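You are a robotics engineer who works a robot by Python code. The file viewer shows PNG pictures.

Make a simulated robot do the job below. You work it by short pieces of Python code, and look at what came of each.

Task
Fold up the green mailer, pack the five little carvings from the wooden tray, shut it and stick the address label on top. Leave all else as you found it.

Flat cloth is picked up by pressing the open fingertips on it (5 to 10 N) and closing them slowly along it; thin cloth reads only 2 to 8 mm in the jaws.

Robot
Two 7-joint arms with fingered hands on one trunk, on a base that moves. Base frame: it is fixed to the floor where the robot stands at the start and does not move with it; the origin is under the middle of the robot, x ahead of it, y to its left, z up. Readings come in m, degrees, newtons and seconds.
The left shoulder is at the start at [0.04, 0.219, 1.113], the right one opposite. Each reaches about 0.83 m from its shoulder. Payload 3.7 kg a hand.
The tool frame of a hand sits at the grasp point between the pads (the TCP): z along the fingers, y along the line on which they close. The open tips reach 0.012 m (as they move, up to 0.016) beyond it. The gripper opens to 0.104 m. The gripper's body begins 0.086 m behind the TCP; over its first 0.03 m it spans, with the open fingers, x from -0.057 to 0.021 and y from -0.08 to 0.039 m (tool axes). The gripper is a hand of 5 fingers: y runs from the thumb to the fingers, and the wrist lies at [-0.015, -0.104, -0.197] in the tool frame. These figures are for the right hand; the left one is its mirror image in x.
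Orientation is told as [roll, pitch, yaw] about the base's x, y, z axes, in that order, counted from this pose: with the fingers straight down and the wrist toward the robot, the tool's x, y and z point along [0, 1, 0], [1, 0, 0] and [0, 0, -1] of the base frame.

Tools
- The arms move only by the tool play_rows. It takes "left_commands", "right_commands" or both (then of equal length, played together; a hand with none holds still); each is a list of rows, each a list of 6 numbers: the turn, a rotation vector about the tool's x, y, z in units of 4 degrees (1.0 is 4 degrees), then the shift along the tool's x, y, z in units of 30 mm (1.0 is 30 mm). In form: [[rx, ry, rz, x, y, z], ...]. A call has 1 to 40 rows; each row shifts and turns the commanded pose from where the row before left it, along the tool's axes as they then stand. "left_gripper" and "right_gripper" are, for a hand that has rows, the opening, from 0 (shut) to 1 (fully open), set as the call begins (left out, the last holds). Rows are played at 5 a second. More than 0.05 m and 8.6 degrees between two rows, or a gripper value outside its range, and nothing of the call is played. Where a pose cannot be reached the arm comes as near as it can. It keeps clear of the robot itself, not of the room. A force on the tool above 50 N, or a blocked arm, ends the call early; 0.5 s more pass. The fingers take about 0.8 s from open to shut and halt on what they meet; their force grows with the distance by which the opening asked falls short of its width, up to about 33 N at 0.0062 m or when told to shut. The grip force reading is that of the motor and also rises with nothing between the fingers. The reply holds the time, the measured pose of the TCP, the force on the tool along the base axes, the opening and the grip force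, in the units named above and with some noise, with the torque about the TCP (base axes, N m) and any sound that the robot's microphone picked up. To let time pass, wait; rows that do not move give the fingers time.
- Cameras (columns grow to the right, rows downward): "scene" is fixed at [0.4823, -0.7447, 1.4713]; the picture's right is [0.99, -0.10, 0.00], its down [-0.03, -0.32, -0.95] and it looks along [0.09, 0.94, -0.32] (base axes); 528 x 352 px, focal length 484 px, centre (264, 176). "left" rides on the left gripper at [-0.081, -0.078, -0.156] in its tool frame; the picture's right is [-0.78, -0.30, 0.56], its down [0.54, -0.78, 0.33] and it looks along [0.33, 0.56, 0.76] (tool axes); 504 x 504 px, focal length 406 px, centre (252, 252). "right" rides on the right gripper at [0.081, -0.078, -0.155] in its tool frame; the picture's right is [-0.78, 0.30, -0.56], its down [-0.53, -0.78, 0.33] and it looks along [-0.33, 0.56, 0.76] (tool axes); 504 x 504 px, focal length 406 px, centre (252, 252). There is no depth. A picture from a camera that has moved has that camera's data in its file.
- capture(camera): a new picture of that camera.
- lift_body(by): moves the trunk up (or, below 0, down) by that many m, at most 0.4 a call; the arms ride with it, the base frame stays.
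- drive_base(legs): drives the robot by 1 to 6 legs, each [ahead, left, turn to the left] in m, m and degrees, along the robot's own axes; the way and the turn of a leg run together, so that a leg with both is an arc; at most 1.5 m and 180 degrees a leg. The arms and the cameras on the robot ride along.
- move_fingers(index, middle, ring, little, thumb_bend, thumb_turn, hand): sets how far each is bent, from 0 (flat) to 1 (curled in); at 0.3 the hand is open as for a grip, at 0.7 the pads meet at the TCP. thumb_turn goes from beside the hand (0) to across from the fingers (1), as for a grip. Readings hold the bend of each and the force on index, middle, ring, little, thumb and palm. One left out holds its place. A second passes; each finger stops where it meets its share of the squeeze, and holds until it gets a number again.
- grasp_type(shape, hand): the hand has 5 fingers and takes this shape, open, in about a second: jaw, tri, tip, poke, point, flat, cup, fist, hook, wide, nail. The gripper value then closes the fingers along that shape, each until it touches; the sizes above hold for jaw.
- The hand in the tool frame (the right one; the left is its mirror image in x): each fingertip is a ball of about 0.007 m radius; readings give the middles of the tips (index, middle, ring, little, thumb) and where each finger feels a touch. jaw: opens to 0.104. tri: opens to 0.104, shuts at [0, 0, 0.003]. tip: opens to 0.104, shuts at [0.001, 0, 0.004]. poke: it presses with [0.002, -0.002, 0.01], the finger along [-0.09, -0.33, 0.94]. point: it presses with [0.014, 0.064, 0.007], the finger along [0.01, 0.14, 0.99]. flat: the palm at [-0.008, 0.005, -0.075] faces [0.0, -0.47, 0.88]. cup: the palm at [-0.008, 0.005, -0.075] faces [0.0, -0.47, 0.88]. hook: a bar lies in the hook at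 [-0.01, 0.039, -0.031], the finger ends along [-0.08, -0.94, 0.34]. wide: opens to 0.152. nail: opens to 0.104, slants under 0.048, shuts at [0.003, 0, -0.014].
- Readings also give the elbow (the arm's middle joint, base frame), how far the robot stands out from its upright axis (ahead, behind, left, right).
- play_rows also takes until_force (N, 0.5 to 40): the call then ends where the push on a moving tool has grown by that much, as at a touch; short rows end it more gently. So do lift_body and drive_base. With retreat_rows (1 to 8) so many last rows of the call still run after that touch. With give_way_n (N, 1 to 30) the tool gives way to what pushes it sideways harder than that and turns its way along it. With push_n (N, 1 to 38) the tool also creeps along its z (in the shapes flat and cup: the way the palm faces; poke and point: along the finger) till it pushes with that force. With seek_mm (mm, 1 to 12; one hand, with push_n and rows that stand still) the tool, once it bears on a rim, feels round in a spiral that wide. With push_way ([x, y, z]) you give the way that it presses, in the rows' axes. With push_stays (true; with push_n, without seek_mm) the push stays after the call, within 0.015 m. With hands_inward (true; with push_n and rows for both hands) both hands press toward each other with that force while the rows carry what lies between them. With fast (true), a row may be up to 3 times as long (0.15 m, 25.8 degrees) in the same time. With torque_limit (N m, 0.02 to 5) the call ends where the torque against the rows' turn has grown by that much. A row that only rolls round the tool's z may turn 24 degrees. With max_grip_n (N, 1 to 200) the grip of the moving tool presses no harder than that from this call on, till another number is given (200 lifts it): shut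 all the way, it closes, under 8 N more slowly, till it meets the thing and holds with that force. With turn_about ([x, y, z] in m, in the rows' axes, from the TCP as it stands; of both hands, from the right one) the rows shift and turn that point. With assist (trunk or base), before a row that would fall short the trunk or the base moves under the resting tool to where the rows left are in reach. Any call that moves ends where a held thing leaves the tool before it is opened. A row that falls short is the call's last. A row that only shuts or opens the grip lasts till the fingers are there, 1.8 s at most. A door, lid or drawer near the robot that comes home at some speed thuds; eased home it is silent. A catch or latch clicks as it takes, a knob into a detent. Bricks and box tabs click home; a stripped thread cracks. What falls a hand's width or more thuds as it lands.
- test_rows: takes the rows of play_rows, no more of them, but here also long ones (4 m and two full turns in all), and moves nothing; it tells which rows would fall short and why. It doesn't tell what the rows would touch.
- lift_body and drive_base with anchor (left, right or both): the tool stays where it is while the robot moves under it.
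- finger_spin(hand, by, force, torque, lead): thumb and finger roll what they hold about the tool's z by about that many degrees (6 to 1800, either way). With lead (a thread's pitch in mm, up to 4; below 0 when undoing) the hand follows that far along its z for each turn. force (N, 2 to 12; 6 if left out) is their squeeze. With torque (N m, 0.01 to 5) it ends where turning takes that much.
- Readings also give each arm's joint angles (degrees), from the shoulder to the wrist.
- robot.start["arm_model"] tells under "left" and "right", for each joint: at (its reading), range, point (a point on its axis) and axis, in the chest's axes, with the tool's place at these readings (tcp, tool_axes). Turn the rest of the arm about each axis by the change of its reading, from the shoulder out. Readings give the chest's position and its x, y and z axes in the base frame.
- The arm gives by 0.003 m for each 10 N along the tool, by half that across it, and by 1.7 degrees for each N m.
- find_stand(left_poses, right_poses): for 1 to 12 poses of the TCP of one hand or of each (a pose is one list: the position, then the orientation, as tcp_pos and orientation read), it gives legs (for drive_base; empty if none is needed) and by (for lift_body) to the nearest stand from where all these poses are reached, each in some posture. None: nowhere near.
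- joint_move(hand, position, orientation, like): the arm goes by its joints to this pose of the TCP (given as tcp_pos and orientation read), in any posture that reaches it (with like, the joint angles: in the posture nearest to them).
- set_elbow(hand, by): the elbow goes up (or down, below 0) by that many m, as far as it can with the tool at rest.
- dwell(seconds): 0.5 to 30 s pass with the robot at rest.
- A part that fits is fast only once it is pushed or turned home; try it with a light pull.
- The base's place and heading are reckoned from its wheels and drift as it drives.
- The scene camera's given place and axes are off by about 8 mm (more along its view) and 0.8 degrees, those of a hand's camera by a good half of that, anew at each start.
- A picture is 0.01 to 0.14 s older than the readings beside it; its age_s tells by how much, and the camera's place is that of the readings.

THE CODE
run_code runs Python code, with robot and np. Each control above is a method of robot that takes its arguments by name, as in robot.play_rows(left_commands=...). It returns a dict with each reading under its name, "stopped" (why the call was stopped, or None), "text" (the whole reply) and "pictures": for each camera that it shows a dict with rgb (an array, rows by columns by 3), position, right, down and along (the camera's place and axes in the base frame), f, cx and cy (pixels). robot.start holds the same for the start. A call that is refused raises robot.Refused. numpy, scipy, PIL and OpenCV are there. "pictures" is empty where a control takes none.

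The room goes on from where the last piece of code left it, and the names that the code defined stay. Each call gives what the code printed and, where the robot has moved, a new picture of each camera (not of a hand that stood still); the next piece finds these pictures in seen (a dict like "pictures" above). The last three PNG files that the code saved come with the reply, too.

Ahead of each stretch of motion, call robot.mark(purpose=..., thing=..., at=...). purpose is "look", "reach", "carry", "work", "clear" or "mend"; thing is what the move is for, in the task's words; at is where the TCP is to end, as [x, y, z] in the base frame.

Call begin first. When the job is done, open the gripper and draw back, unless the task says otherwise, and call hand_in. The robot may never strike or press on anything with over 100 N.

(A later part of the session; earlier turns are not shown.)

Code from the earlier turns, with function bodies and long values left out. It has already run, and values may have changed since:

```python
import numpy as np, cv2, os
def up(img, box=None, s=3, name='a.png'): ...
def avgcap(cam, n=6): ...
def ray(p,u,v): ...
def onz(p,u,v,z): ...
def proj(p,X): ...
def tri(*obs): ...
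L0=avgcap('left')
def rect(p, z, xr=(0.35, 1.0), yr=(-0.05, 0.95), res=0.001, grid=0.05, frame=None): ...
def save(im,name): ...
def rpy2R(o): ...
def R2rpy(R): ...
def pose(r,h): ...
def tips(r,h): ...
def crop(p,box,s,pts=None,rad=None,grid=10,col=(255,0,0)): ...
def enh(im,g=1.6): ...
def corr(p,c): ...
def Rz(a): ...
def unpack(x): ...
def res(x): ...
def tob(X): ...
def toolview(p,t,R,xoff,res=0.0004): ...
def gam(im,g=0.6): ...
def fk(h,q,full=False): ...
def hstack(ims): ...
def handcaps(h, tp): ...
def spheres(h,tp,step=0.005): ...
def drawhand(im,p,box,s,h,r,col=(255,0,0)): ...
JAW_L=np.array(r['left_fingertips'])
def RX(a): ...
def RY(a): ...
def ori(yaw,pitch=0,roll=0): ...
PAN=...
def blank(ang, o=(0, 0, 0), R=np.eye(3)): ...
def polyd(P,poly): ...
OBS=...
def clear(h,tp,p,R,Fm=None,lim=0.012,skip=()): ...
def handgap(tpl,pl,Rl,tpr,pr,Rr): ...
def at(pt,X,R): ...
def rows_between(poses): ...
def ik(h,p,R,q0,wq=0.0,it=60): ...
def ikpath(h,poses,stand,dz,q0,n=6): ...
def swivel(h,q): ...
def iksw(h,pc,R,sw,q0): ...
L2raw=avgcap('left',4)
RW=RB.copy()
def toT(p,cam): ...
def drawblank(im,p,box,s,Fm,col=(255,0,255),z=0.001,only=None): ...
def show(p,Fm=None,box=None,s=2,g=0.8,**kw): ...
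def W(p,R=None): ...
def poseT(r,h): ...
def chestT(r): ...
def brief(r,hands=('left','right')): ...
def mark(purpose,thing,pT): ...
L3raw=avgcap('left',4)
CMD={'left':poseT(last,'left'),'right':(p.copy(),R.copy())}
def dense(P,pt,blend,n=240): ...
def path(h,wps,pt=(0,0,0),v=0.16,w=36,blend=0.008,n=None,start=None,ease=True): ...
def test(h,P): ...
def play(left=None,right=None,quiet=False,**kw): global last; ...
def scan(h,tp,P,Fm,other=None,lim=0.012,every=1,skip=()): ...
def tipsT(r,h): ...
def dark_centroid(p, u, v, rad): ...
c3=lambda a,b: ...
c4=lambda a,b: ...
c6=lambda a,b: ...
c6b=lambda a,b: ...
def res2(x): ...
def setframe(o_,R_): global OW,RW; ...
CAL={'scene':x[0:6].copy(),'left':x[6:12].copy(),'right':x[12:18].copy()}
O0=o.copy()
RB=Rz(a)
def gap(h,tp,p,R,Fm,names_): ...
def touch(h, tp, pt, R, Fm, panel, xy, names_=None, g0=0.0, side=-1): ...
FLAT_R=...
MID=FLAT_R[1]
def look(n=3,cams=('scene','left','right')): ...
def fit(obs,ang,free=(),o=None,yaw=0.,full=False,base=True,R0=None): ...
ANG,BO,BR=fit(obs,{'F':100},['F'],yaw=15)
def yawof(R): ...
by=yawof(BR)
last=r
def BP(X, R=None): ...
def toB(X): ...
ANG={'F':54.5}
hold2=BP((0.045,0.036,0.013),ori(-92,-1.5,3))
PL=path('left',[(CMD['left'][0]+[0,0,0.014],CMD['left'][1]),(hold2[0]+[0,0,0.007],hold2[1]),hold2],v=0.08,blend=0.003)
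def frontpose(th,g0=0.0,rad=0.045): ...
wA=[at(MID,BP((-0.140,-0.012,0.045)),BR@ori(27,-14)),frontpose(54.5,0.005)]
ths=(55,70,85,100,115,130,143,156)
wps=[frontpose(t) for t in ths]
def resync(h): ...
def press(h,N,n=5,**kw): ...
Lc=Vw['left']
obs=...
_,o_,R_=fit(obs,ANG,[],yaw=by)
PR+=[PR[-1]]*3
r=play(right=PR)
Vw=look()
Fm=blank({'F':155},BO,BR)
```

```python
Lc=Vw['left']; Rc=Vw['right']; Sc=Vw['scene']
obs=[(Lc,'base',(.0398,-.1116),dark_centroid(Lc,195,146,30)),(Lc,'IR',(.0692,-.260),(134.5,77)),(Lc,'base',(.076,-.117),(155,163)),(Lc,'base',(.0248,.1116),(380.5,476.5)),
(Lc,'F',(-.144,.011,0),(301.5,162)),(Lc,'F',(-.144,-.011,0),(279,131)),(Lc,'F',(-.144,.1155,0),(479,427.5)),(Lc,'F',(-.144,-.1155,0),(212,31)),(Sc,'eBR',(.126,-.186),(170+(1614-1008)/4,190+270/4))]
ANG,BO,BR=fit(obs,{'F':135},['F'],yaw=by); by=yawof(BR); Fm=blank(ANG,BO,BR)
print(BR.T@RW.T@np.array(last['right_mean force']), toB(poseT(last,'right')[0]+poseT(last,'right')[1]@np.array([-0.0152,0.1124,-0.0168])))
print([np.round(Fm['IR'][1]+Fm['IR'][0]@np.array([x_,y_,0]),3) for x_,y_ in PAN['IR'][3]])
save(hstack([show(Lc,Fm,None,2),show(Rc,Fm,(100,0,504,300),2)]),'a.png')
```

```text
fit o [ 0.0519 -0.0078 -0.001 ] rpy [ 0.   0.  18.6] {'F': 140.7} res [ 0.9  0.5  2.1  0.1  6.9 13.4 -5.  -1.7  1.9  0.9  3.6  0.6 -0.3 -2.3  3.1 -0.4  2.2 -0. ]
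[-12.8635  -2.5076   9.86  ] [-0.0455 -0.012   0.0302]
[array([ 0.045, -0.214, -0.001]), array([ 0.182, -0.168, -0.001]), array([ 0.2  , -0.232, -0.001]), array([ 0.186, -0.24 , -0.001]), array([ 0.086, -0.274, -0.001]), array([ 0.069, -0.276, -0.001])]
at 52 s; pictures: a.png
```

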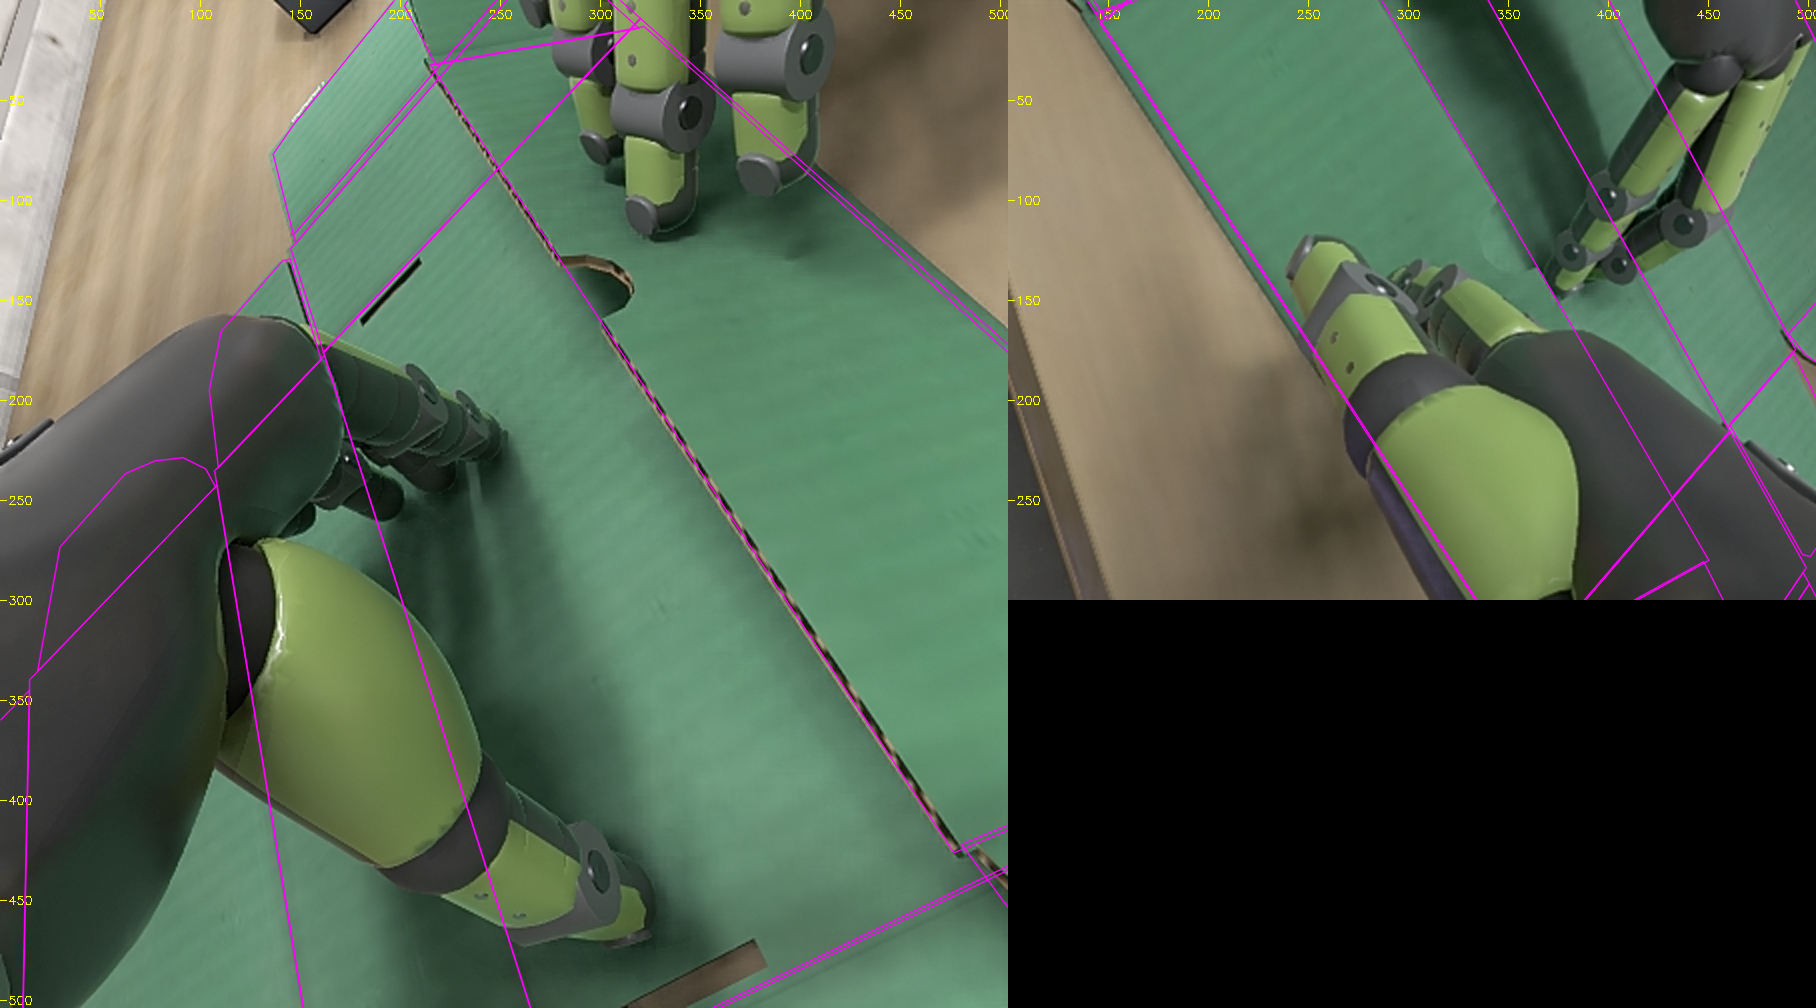

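```python
def frontpose(th,g0=0.0,rad=0.045,y=-0.012):
    pit=np.interp(th,[55,155,180],[-20,14,18])
    return touch('right',FLAT_R,MID,BR@ori(23,pit),blank({'F':th},BO,BR),'F',(-0.076-rad,y),['F','eFR'],g0)
wps=[frontpose(t,rad=0.043) for t in (138,120,100,80,64)]+[frontpose(58,0.004,rad=0.043)]
PR=path('right',wps,pt=MID,v=0.06,blend=0.003); PR+=[PR[-1]]*2
mark('clear','front wall of the green mailer',PR[-1][0])
r=play(right=PR)
Vw=look(); Fm=blank({'F':70},BO,BR)
save(hstack([show(Vw['left'],Fm,None,2),show(Vw['right'],Fm,(100,0,504,300),2)]),'a.png')
```

```text
t 54.9 stopped: None
  right T [-0.1271 -0.1069 -0.0228] [  0.1 -18.7  41.4] F [-0.3  0.5 -0.3] w 0.0 gf 0.2 ff [0.0, 0.0, 0.0, 0.0, 0.1, 0.1] q [32, 36, -77, 121, 0, -50, 51] elb [-0.31 -0.51  0.14]
  > left_mean force: [1.94, 2.99, 17.0]
  > left_touch: [-, [0.0073, 0.0619, 0.011], -, -, [-0.0046, -0.0656, 0.0081]]
  > right_mean force: [0.06, -0.16, 0.18]
  > right joints allow a turn about the tool's z of: [100.0, -70.0]
  off plan right [-0.5  1.  -1.1] 0.3
at 56 s; pictures: scene, right, a.png
```

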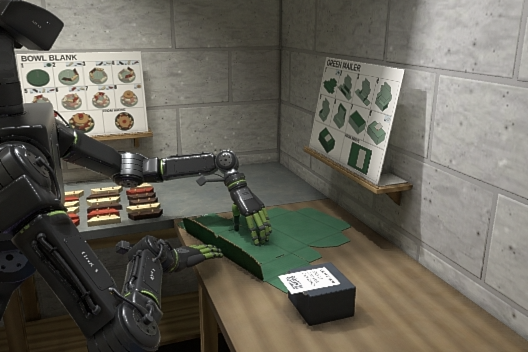

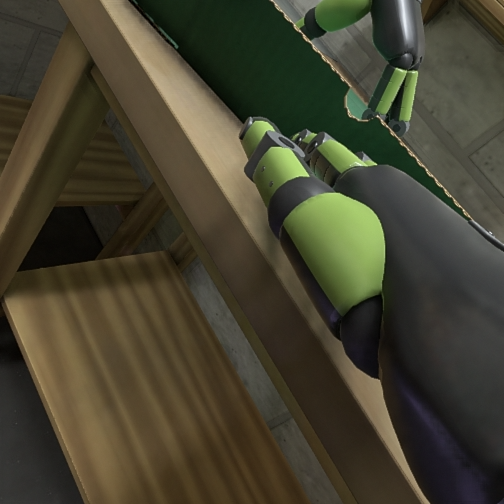

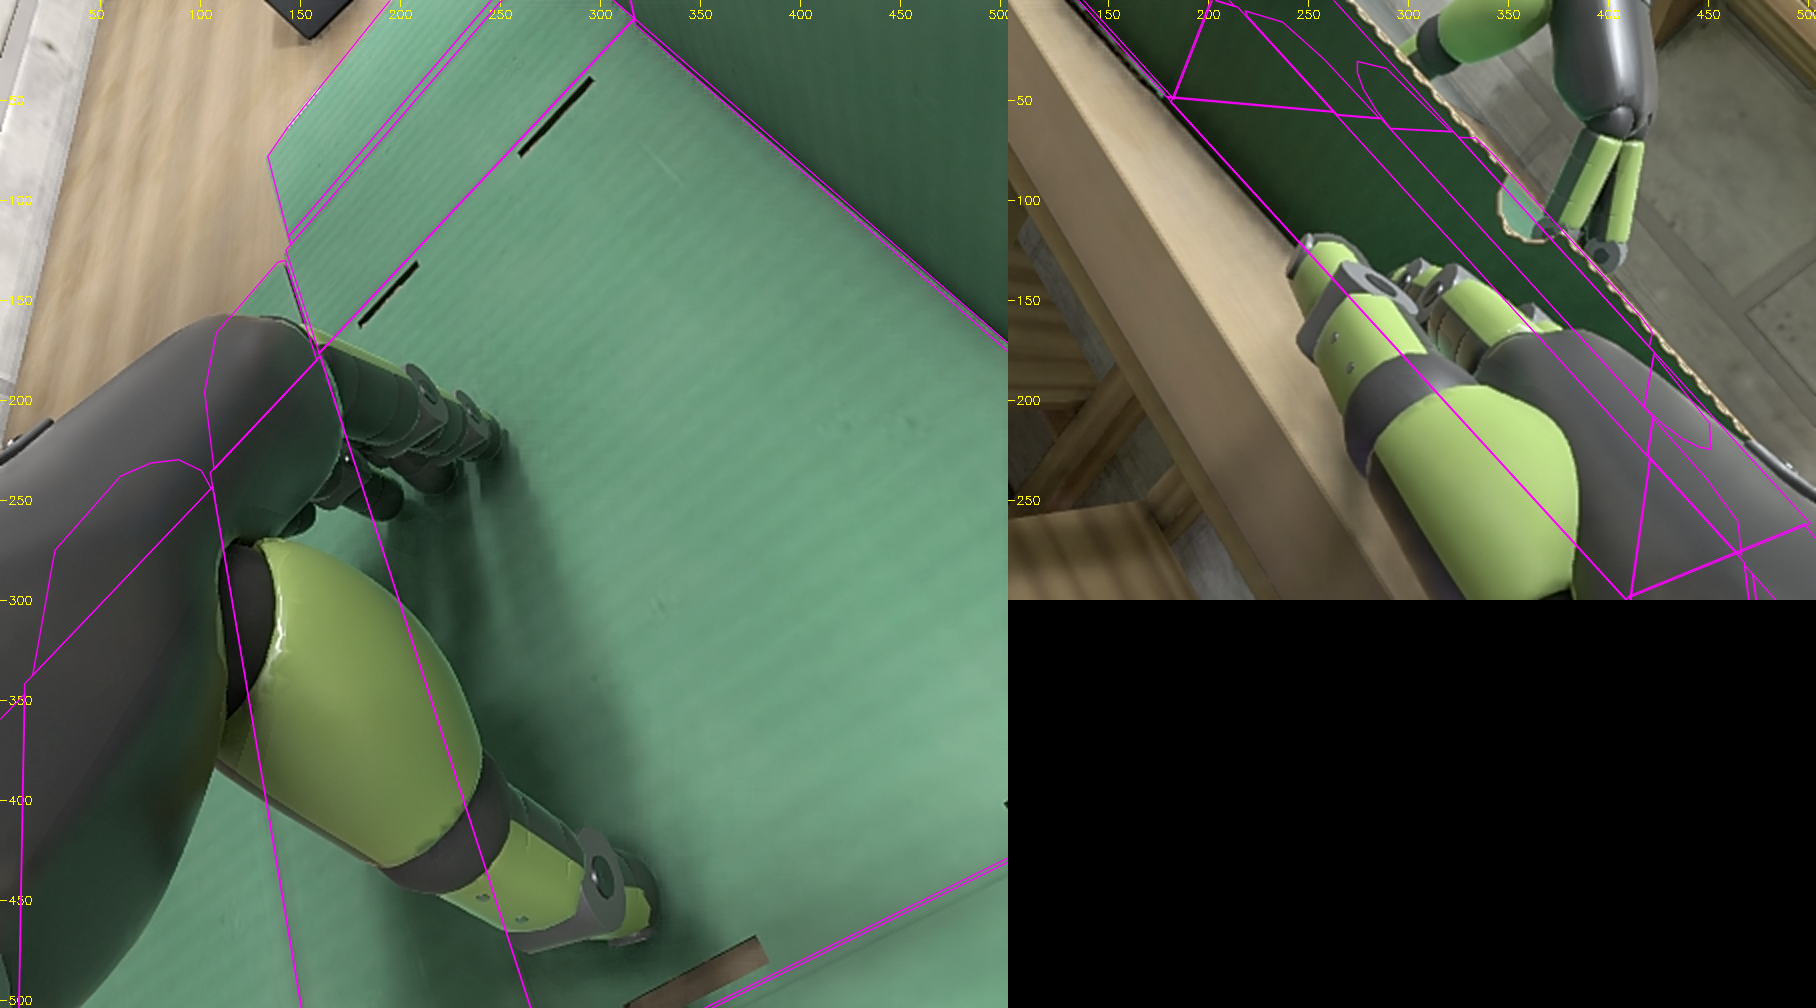

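```python
Lc=Vw['left']; Rc=Vw['right']; Sc=Vw['scene']
obs=[(Lc,'base',(.0398,-.1116),dark_centroid(Lc,194,147,30)),(Lc,'base',(-.0398,-.1116),dark_centroid(Lc,278,58,36)),(Lc,'IR',(.0692,-.260),(133.5,78)),(Lc,'base',(.0248,.1116),(381,474.5)),
(Rc,'F',(-.144,.011,0),(100+(1509-1008)/2,87)),(Rc,'F',(-.144,-.011,0),(100+(1560-1008)/2,118)),(Rc,'base',(-.076,.116,0),(100+(1165-1008)/2,48))]
ANG,BO,BR=fit(obs,{'F':75},['F'],yaw=by); by=yawof(BR); Fm=blank(ANG,BO,BR)
save(hstack([show(Rc,Fm,(250,0,480,230),4),show(Sc,Fm,(170,190,370,335),4)]),'a.png')
```

```text
fit o [ 0.0504 -0.0068 -0.001 ] rpy [ 0.   0.  18.7] {'F': 76.4} res [ 1.1 -0.2  0.9  0.6  1.   0.5 -0.4  0.9 -0.   1.7  0.9 -0.3 -0.9  1.6]
at 56 s; pictures: a.png
```

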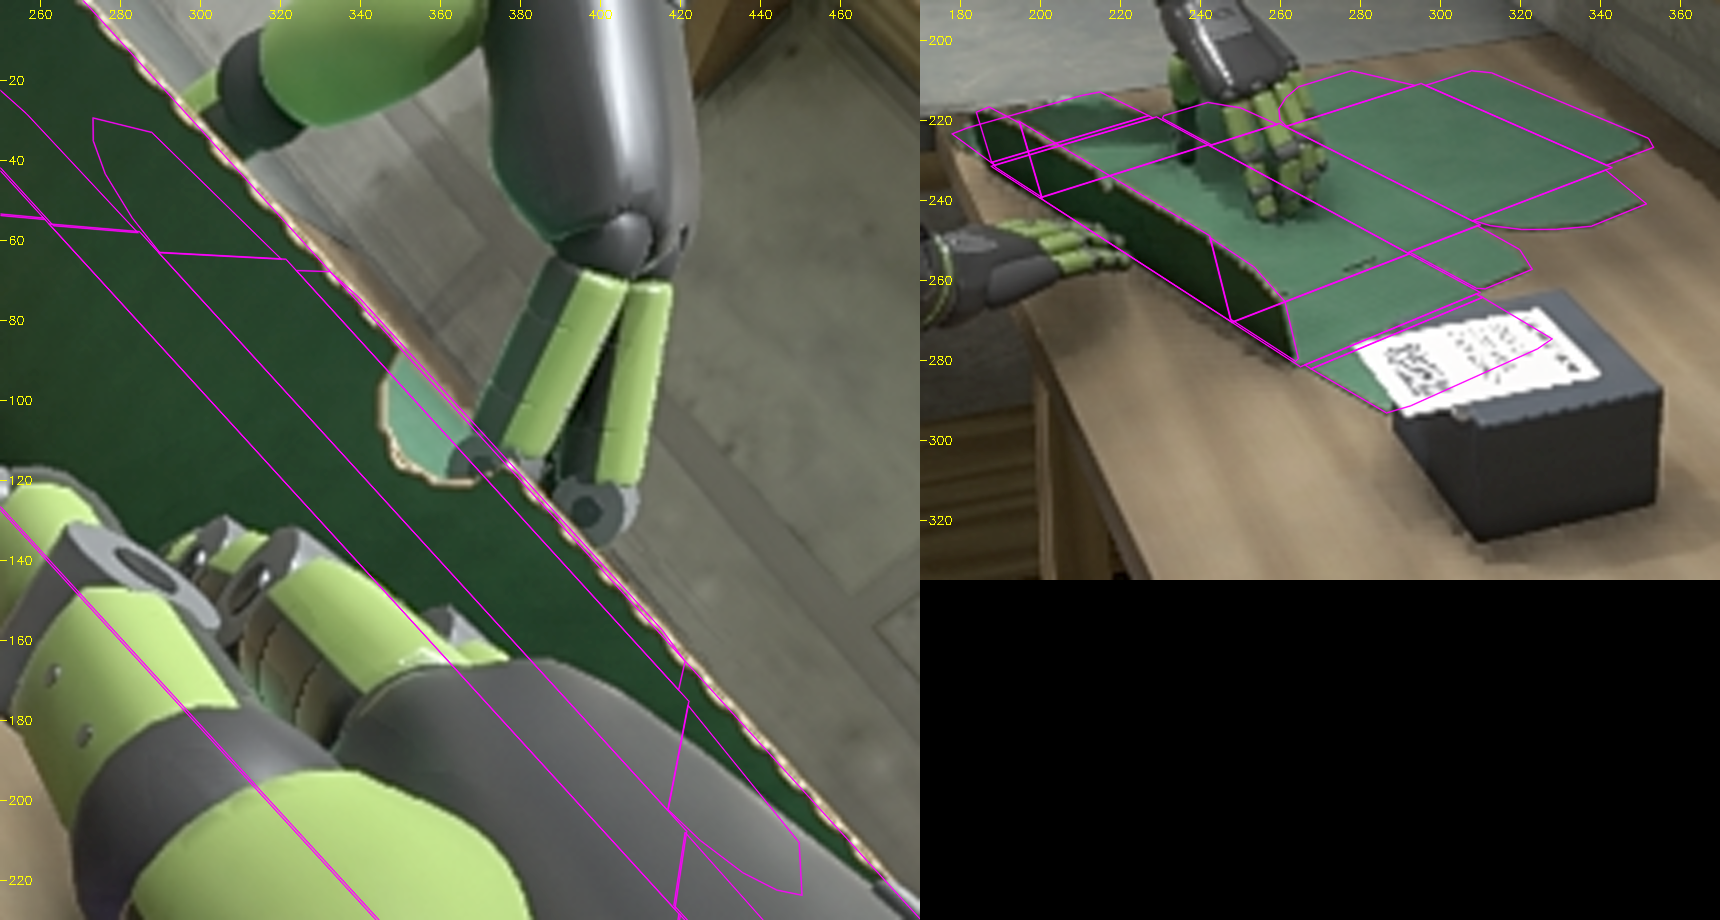

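```python
L2=toT(L2raw,'left'); L3=toT(L3raw,'left'); L0T=toT(L0,'scene') if False else None
q=corr(L0,CAL['left']); q['position']=(q['position']-O0)@RB
for k in ('right','down','along'): q[k]=q[k]@RB
L0T=q
for nm,a_,b_,c_ in (('crack1',(320+112/4,1229/4),None,(415/3,1441/3)),('crack2',(272,285),None,(272/3,1378/3))):
    print(nm,tri((L2,*a_),(L0T,*c_)))
for uv in ((362,355),(400,356),(443,437),(423,472),(318,379),(347,380)): print(onz(L2,*uv,0.018))
save(hstack([show(L2,None,(340,230,504,400),4),show(L0T,None,(130,380,230,504),5)]),'a.png')
```

```text
crack1 (array([-0.0701,  0.3131,  0.0015]), [0.000833454960217416, 0.0008334549602173993])
crack2 (array([0.0091, 0.3897, 0.0007]), [0.0016074902218065198, 0.001607490221806512])
[-0.1294  0.3187  0.018 ]
[-0.147   0.2852  0.018 ]
[-0.2232  0.2862  0.018 ]
[-0.2416  0.316   0.018 ]
[-0.1303  0.3735  0.018 ]
[-0.1446  0.3444  0.018 ]
at 56 s; pictures: a.png
```

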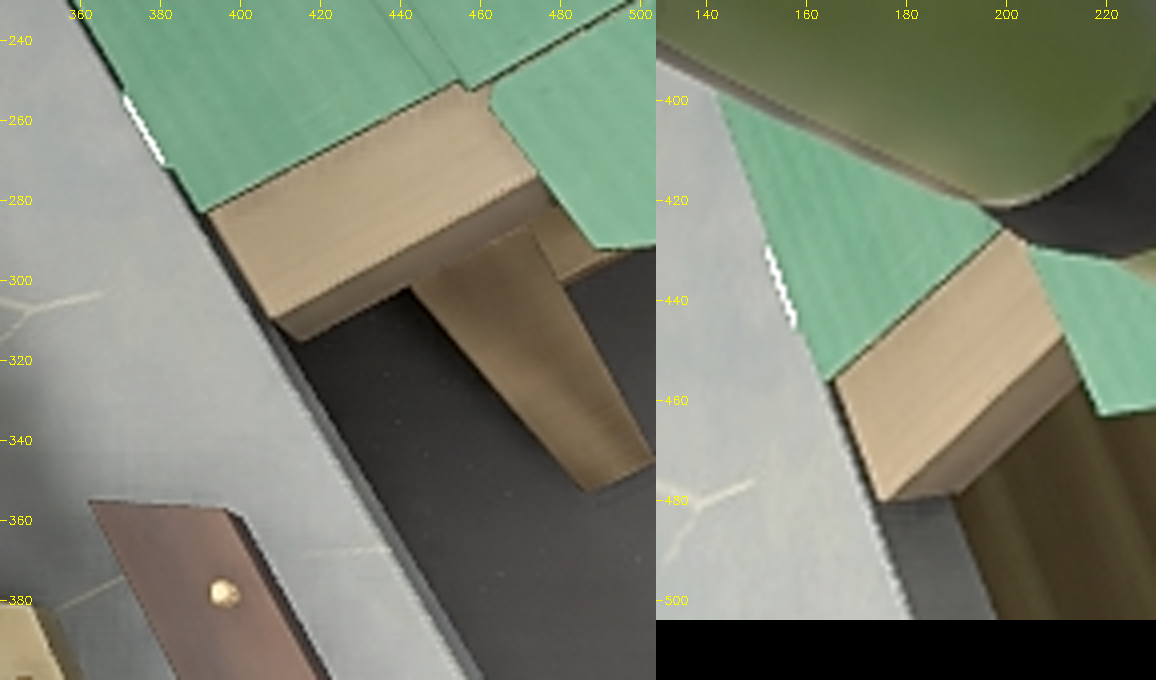

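```python
OBS['parts']=((-0.6,0.28,0),(-0.125,0.7,0.035))
def jaw(h,g):
    m=np.array([-1,1,1.]) if h=='left' else np.ones(3)
    o_=np.array([[0.006,0.059,0.003],[-0.011,0.059,0.004],[-0.028,0.06,0],[-0.043,0.057,-0.019],[0,-0.06,0.002]])
    s_=np.array([[0.006,0.007,0.004],[-0.011,0.007,0.004],[-0.027,0.008,0],[-0.042,0.01,-0.012],[0,-0.008,0.003]])
    return (s_+(o_-s_)*g)*m
def onpanel(Fm,n,xy,off=0.0):
    Rp,t=Fm[n]; return t+Rp@np.array([xy[0],xy[1],off])
def blankclear(Fm,lim=0.04):
    out={}
    for n,(Rp,t) in Fm.items():
        P=np.array(PAN[n][3]); P=np.vstack([P+(np.roll(P,-1,0)-P)*s for s in np.linspace(0,1,8)]); X=np.c_[P,np.zeros(len(P))]@Rp.T+t
        for k in ('disp','label','parts','shelf','wall'):
            lo,hi=OBS[k]; d=np.linalg.norm(np.maximum(np.maximum(np.array(lo)-X,X-np.array(hi)),0),axis=1).min()
            if d<lim and d*1000<out.get(k,(0,1e9))[1]: out[k]=(n,round(d*1000))
    return out
Fm=blank(ANG,BO,BR)
Rpin=BR@ori(0,ANG['F']-90); Ppin=onpanel(Fm,'F',(-0.076-0.041,0.0))
pL=poseT(last,'left')[0]; CMD['left']=(pL-[0,0,0.007],CMD['left'][1])
PL=path('left',[(pL+[0,0,0.04],CMD['left'][1]),(pL+[-0.03,-0.03,0.095],ori(-40,-6)),(Ppin-Rpin[:,2]*0.06,Rpin),(Ppin,Rpin)],v=0.16,blend=0.008)
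waitR=at(MID,(-0.13,-0.225,0.045),ori(52,-18))
PR=path('right',[at(MID,(-0.115,-0.11,0.04),ori(45,-18)),waitR],pt=MID,v=0.16,blend=0.01)
print(len(PL),test('left',PL),len(PR),test('right',PR))
scan('left',jaw('left',0.5),PL,Fm,(FLAT_R,waitR),0.01); scan('right',FLAT_R,PR,Fm,None,0.02)
BO1=np.array([-0.015,0.10,-0.001]); by1=-80
def turnposes(BO_,by_,BO1,by1,lift=0.012,n=10,piv=np.array([0.09,0,0])):
    c0=BO_+Rz(by_)@piv; c1=BO1+Rz(by1)@piv; out=[]
    for s in np.linspace(0,1,n+1):
        R_=Rz(by_+(by1-by_)*s); o_=c0+(c1-c0)*s-R_@piv
        hgt=lift*min(1,s*8,(1-s)*8); Rt=R_@RY(np.degrees(hgt/0.43)); tail=o_+R_@np.array([0.353,0,0])
        out.append((tail-Rt@np.array([0.353,0,0]),Rt))
    return out
TP=turnposes(BO,by,BO1,by1)
rel=(BR.T@(Ppin-BO),BR.T@Rpin)
wps=[(o_+R_@rel[0],R_@rel[1]) for o_,R_ in TP[1:]]
for (o_,R_) in TP:
    F_=blank(ANG,o_,R_); print(o_,blankclear(F_),clear('right',FLAT_R,*waitR,F_,0.04,('table',)))
print(test('left',PL+path('left',wps,start=(Ppin,Rpin))[1:]))
```

```text
20 every row is in reach 10 every row is in reach
   row 0 table:thumb -5 base:thumb -7 B:ring 7 
   row 1 table:thumb 5 base:thumb 3 
   row 0 F:ring 17 
[ 0.0504 -0.0068 -0.001 ] {'wall': ('T', 27), 'disp': ('IR', 15)} 
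[0.0333 0.0072 0.0069] {'disp': ('IR', 36)} 
[0.0188 0.0215 0.0088] {} 
[0.0069 0.0358 0.0088] {} IR:middle 36
[-0.0024  0.0497  0.0088] {} 
[-0.0092  0.0625  0.0088] {} 
[-0.0137  0.074   0.0088] {} 
[-0.0162  0.0838  0.0088] {} 
[-0.0169  0.0915  0.0088] {'disp': ('T', 32)} 
[-0.0164  0.097   0.0069] {'disp': ('T', 39)} 
[-0.015  0.1   -0.001] {} 
every row is in reach
at 58 s; pictures: scene
```

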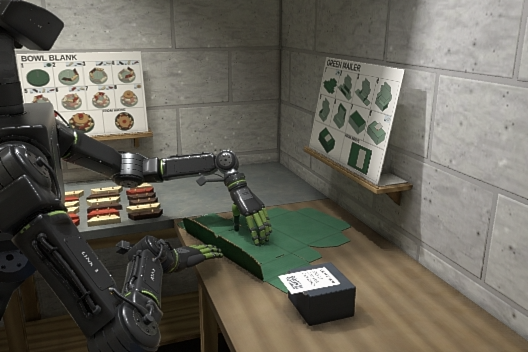

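```python
scan('left',jaw('left',1),PL[3:],Fm,(FLAT_R,waitR),0.01)
mark('reach','front wall of the green mailer',Ppin)
r=play(left=PL,right=PR)
Vw=look(2); save(hstack([show(Vw['left'],Fm,None,2),show(Vw['right'],Fm,None,2)]),'a.png')
```

```text
t 63.5 stopped: None
  left T [-0.0333 -0.0351  0.0349] [  0.3 -13.3  18.8] F [ 0.1  1.  -0.2] w 0.1019 gf 0.1 ff [0.0, 0.1, 0.0, 0.0, 0.0, 0.0] q [29, 17, -55, 115, -15, -102, 67] elb [-0.3   0.18  0.09]
  right T [-0.1958 -0.2942 -0.0049] [  0.2 -17.8  51.7] F [0.3 0.2 0.9] w 0.0 gf 0.1 ff [0.0, 0.0, 0.1, 0.1, 0.0, 0.1] q [30, 80, -79, 132, 4, -12, 48] elb [-0.42 -0.65  0.29]
  > left joints allow a turn about the tool's z of: [270.0, -40.0]
  > right joints allow a turn about the tool's z of: [60.0, 0.0]
  off plan left [-2.6 -0.8 -3.9] 0.5
  off plan right [ 0.9 -2.2 -2. ] 0.3
at 63 s; pictures: scene, right, left
```

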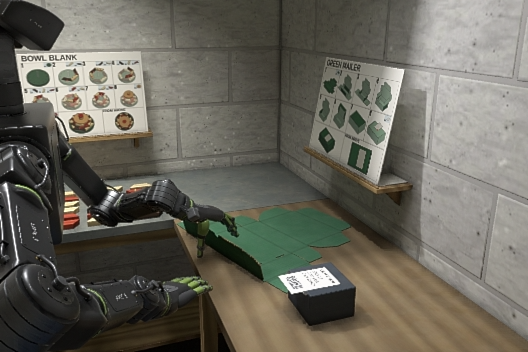

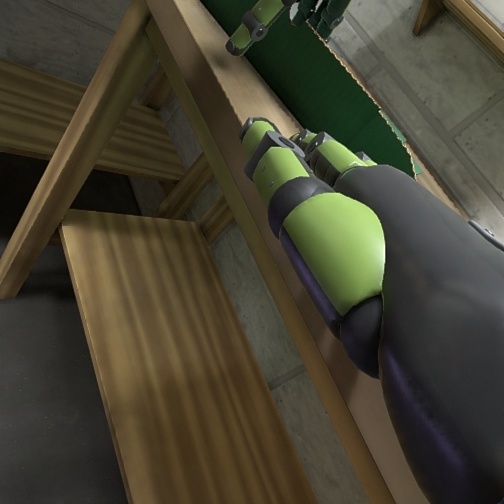

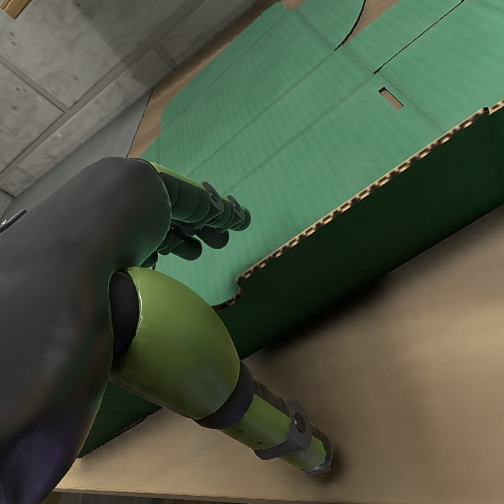

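```python
resync('left'); resync('right')
Lc=Vw['left']
obs=[(Lc,'base',(.0398,-.1116),dark_centroid(Lc,391,98,26)),(Lc,'base',(.076,-.116),(376,73)),(Lc,'lid',(.145,-.1075),(336,49)),(Lc,'F',(-.144,-.011,0),(241,276)),(Lc,'F',(-.144,-.1155,0),(485,109))]
a_,o_,R_=fit(obs,ANG,['F'],yaw=by)
PL=path('left',[(Ppin,Rpin)],n=2)+[(Ppin,Rpin)]*4
mark('reach','front wall of the green mailer',Ppin)
r=play(left=PL,left_gripper=0.0,max_grip_n=20); print(r['left_fingertips'],r['left_bend'])
Vw=look(2); save(hstack([show(Vw['left'],Fm,None,2),show(Vw['right'],Fm,(150,0,450,200),3)]),'b.png')
```

```text
fit o [ 0.0526 -0.0052 -0.001 ] rpy [ 0.   0.  18.8] {'F': 77.7} res [ 0.4 -1.8  0.  -0.6 -0.3  0.5 -2.5  1.9  0.4 -1.6]
t 65.1 stopped: None
  left T [-0.0304 -0.0339  0.0388] [  0.2 -13.6  18.7] F [-0.1 -0.4  0.2] w 0.0611 gf 0.1 ff [0.0, 0.0, 0.0, 0.2, 0.1, 0.1] q [29, 17, -54, 115, -15, -102, 67] elb [-0.3   0.18  0.09]
  > left_mean force: [0.15, 0.05, -0.03]
  > right_mean force: [0.01, -0.27, -0.02]
  > left joints allow a turn about the tool's z of: [270.0, -40.0]
  off plan left [ 0.3  0.4 -0. ] 0.2
[[-0.0059, 0.0341, 0.0048], [0.0113, 0.0369, 0.0043], [0.027, 0.0364, -0.0007], [0.0429, 0.0346, -0.0101], [0.0, -0.0404, 0.0029]] [0.49, 0.47, 0.48, 0.48, 0.45, 0.99]
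at 66 s; pictures: scene, left, b.png
```

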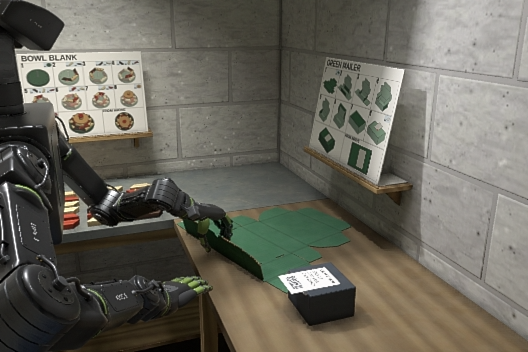

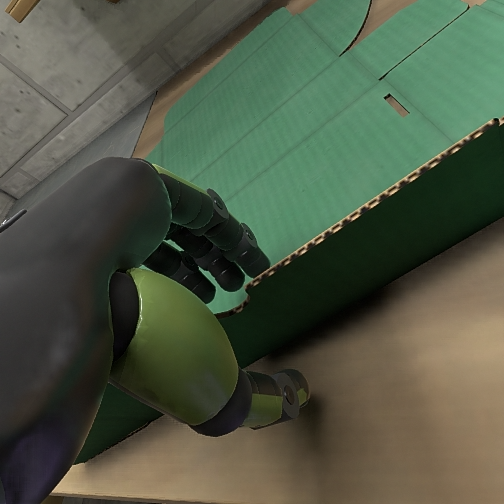

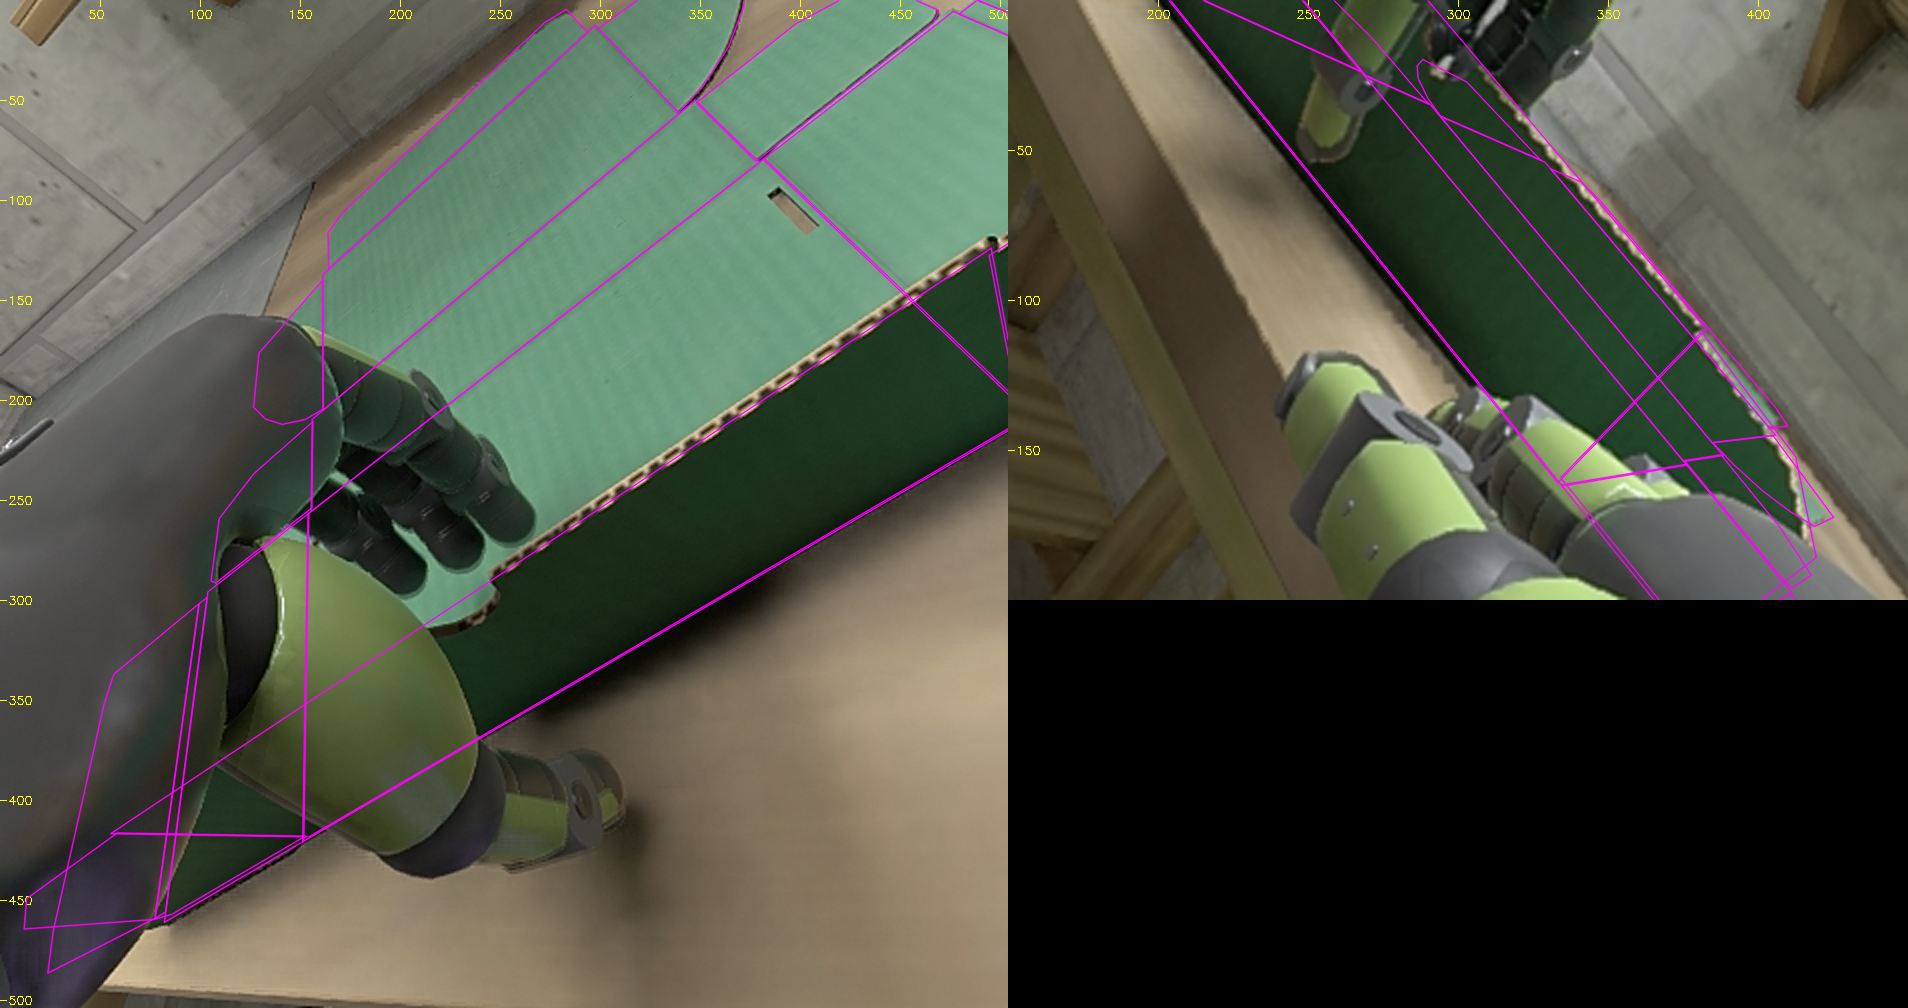

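```python
r=robot.dwell(seconds=1.5); last=r; brief(r,('left',)); print(r['left_fingertips'],r['left_bend'])
```

```text
t 68.7 stopped: None
  left T [-0.0304 -0.0341  0.0387] [  0.1 -13.7  18.6] F [-0.2  0.1  0. ] w 0.0 gf 20.2 ff [12.7, 4.0, 2.9, 0.0, 18.4, 0.0] q [29, 17, -54, 115, -15, -102, 67] elb [-0.3   0.18  0.09]
  > left_mean force: [-0.07, 0.07, 0.08]
  > left_touch: [[-0.0018, -0.0023, 0.0037], [0.0094, -0.0018, 0.0025], [0.0264, -0.0042, 0.0001], -, [0.0012, -0.0061, 0.0016]]
  > right_mean force: [-0.09, 0.06, 0.0]
[[-0.0028, 0.0023, 0.0049], [0.0106, 0.0019, 0.0024], [0.0279, 0.0005, 0.0], [0.0432, 0.0386, -0.011], [-0.0002, -0.0103, 0.0032]] [0.7, 0.71, 0.72, 0.46, 0.67, 1.0]
at 69 s; pictures: scene, left
```

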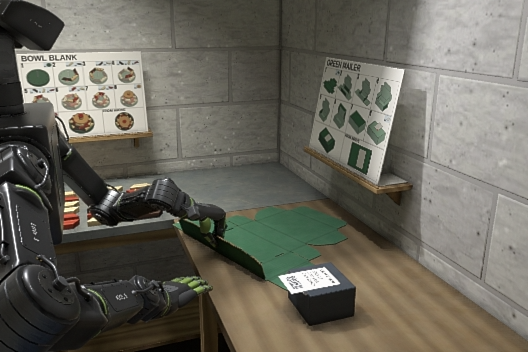

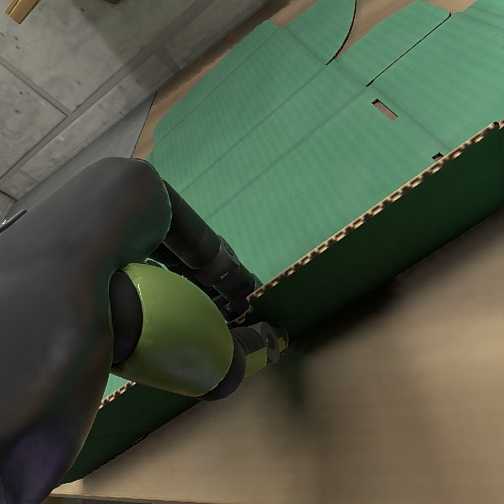

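```python
Vw=look(3); Lc=Vw['left']; Sc=Vw['scene']
obs=[(Lc,'base',(.0398,-.1116),dark_centroid(Lc,385,109,26)),(Lc,'base',(.076,-.116),(368,85)),(Lc,'lid',(.145,-.1075),(327,63)),(Lc,'F',(-.144,-.011,0),(251,294)),(Lc,'F',(-.144,-.1155,0),(499,125)),(Lc,'SR',(.076,-.1875),(451,13))]
a_,o_,R_=fit(obs,ANG,['F'],yaw=by); Fm=blank(a_,o_,R_); print(blankclear(Fm))
save(hstack([show(Lc,Fm,None,2),show(Sc,Fm,(170,190,370,335),4)]),'a.png')
```

```text
fit o [ 0.0516 -0.0016 -0.001 ] rpy [ 0.   0.  21.7] {'F': 71.5} res [-1.8 -2.3 -1.4 -0.2 -1.4  1.3  1.   3.5 -1.9 -2.2  4.3 -1.4]
{'wall': ('T', 28), 'disp': ('IR', 21)}
at 69 s; pictures: a.png
```

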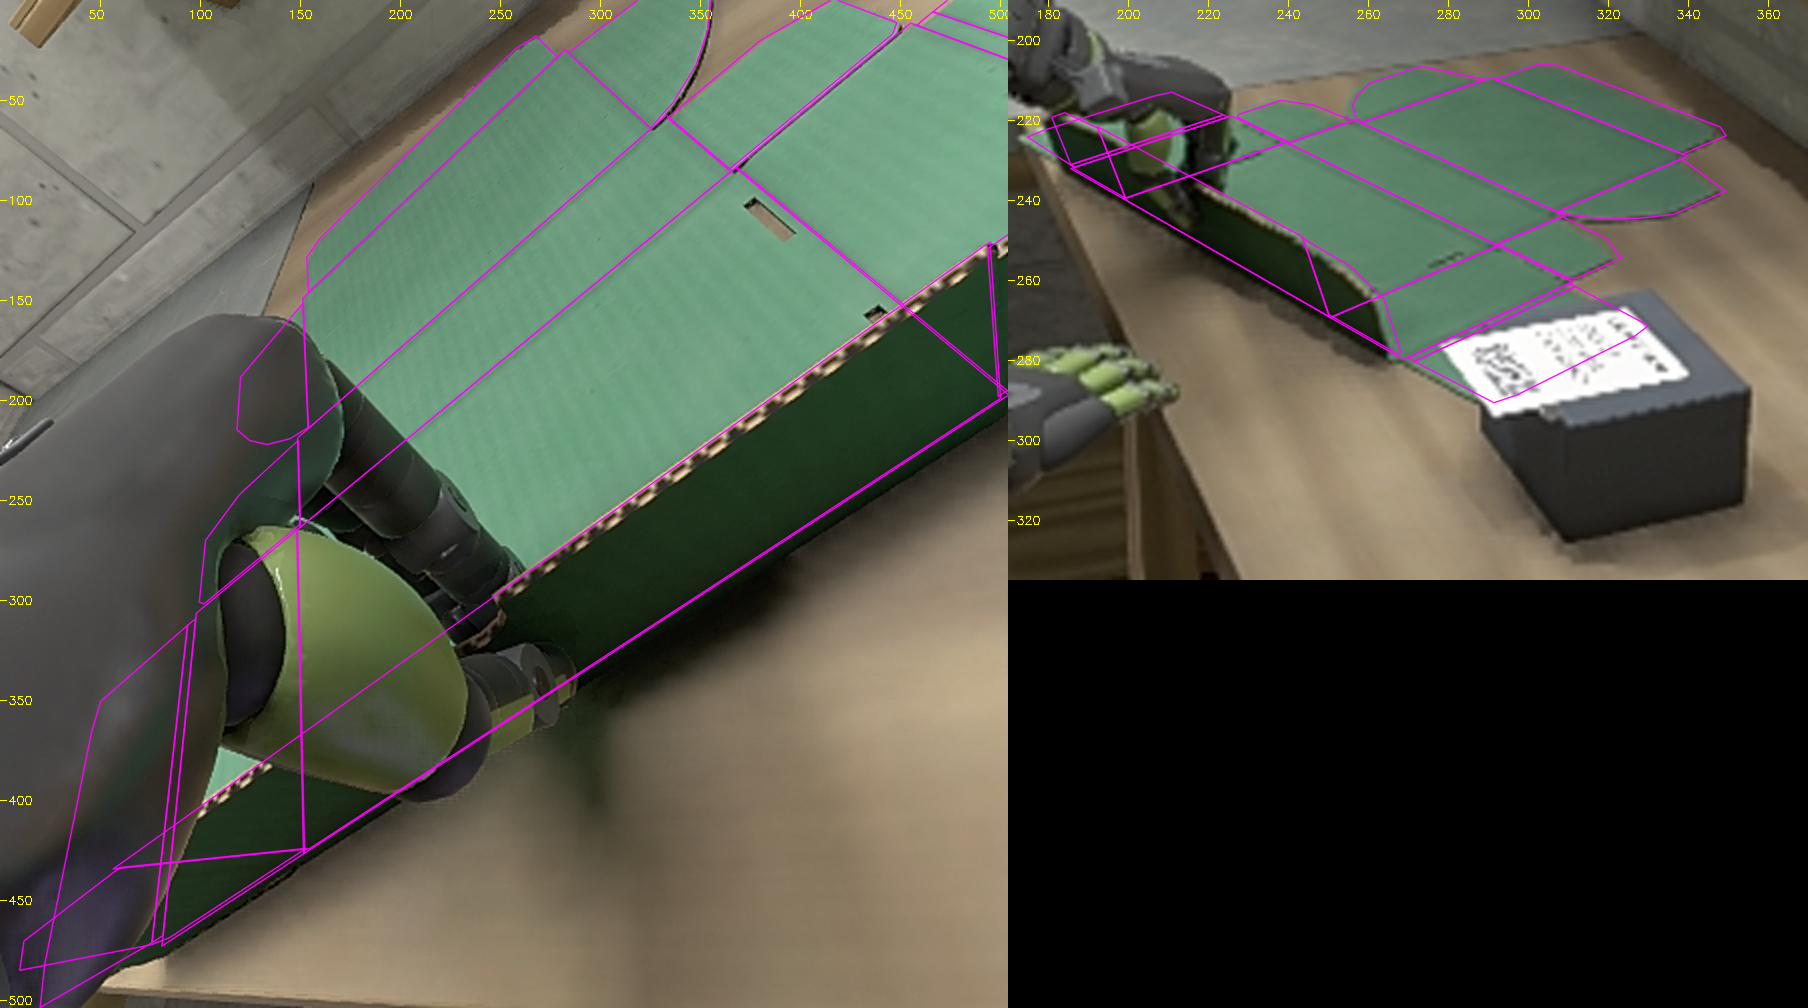

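```python
BO,BR=o_,R_; by=yawof(BR)
TP=turnposes(BO,by,BO1,by1); rel=(BR.T@(CMD['left'][0]-BO),BR.T@CMD['left'][1])
wps=[(o_+R_@rel[0],R_@rel[1]) for o_,R_ in TP[1:]]
PL=path('left',wps,v=0.1,w=28,blend=0.003); print(len(PL),test('left',PL))
for (o_,R_) in TP: 
    c=blankclear(blank(ANG,o_,R_),0.025)
    if c: print(o_,c)
mark('carry','green mailer',PL[-1][0])
r=play(left=PL)
BO,BR=TP[-1]; by=yawof(BR); Fm=blank(ANG,BO,BR)
Vw=look(3); save(hstack([show(Vw['left'],Fm,None,2),show(Vw['scene'],Fm,(140,170,370,335),4)]),'a.png')
```

```text
22 every row is in reach
[ 0.0516 -0.0016 -0.001 ] {'disp': ('IR', 21)}
t 73.3 stopped: None
  left T [-0.0299  0.1882  0.039 ] [  0.  -13.5 -83.1] F [ 0.6 -0.1  1.8] w 0.0 gf 19.5 ff [15.5, 3.3, 0.9, 0.0, 19.0, 0.0] q [43, 58, -45, 74, 117, -76, -83] elb [-0.33  0.36  0.24]
  > left_touch: [[-0.0067, -0.0002, 0.0054], [0.0096, -0.0035, 0.003], [0.0263, -0.0056, -0.0017], -, [0.0024, -0.0048, 0.0026]]
  > left joints allow a turn about the tool's z of: [110.0, -60.0]
  off plan left [0.4 1.  0.2] 0.1
at 73 s; pictures: scene, left, a.png
```

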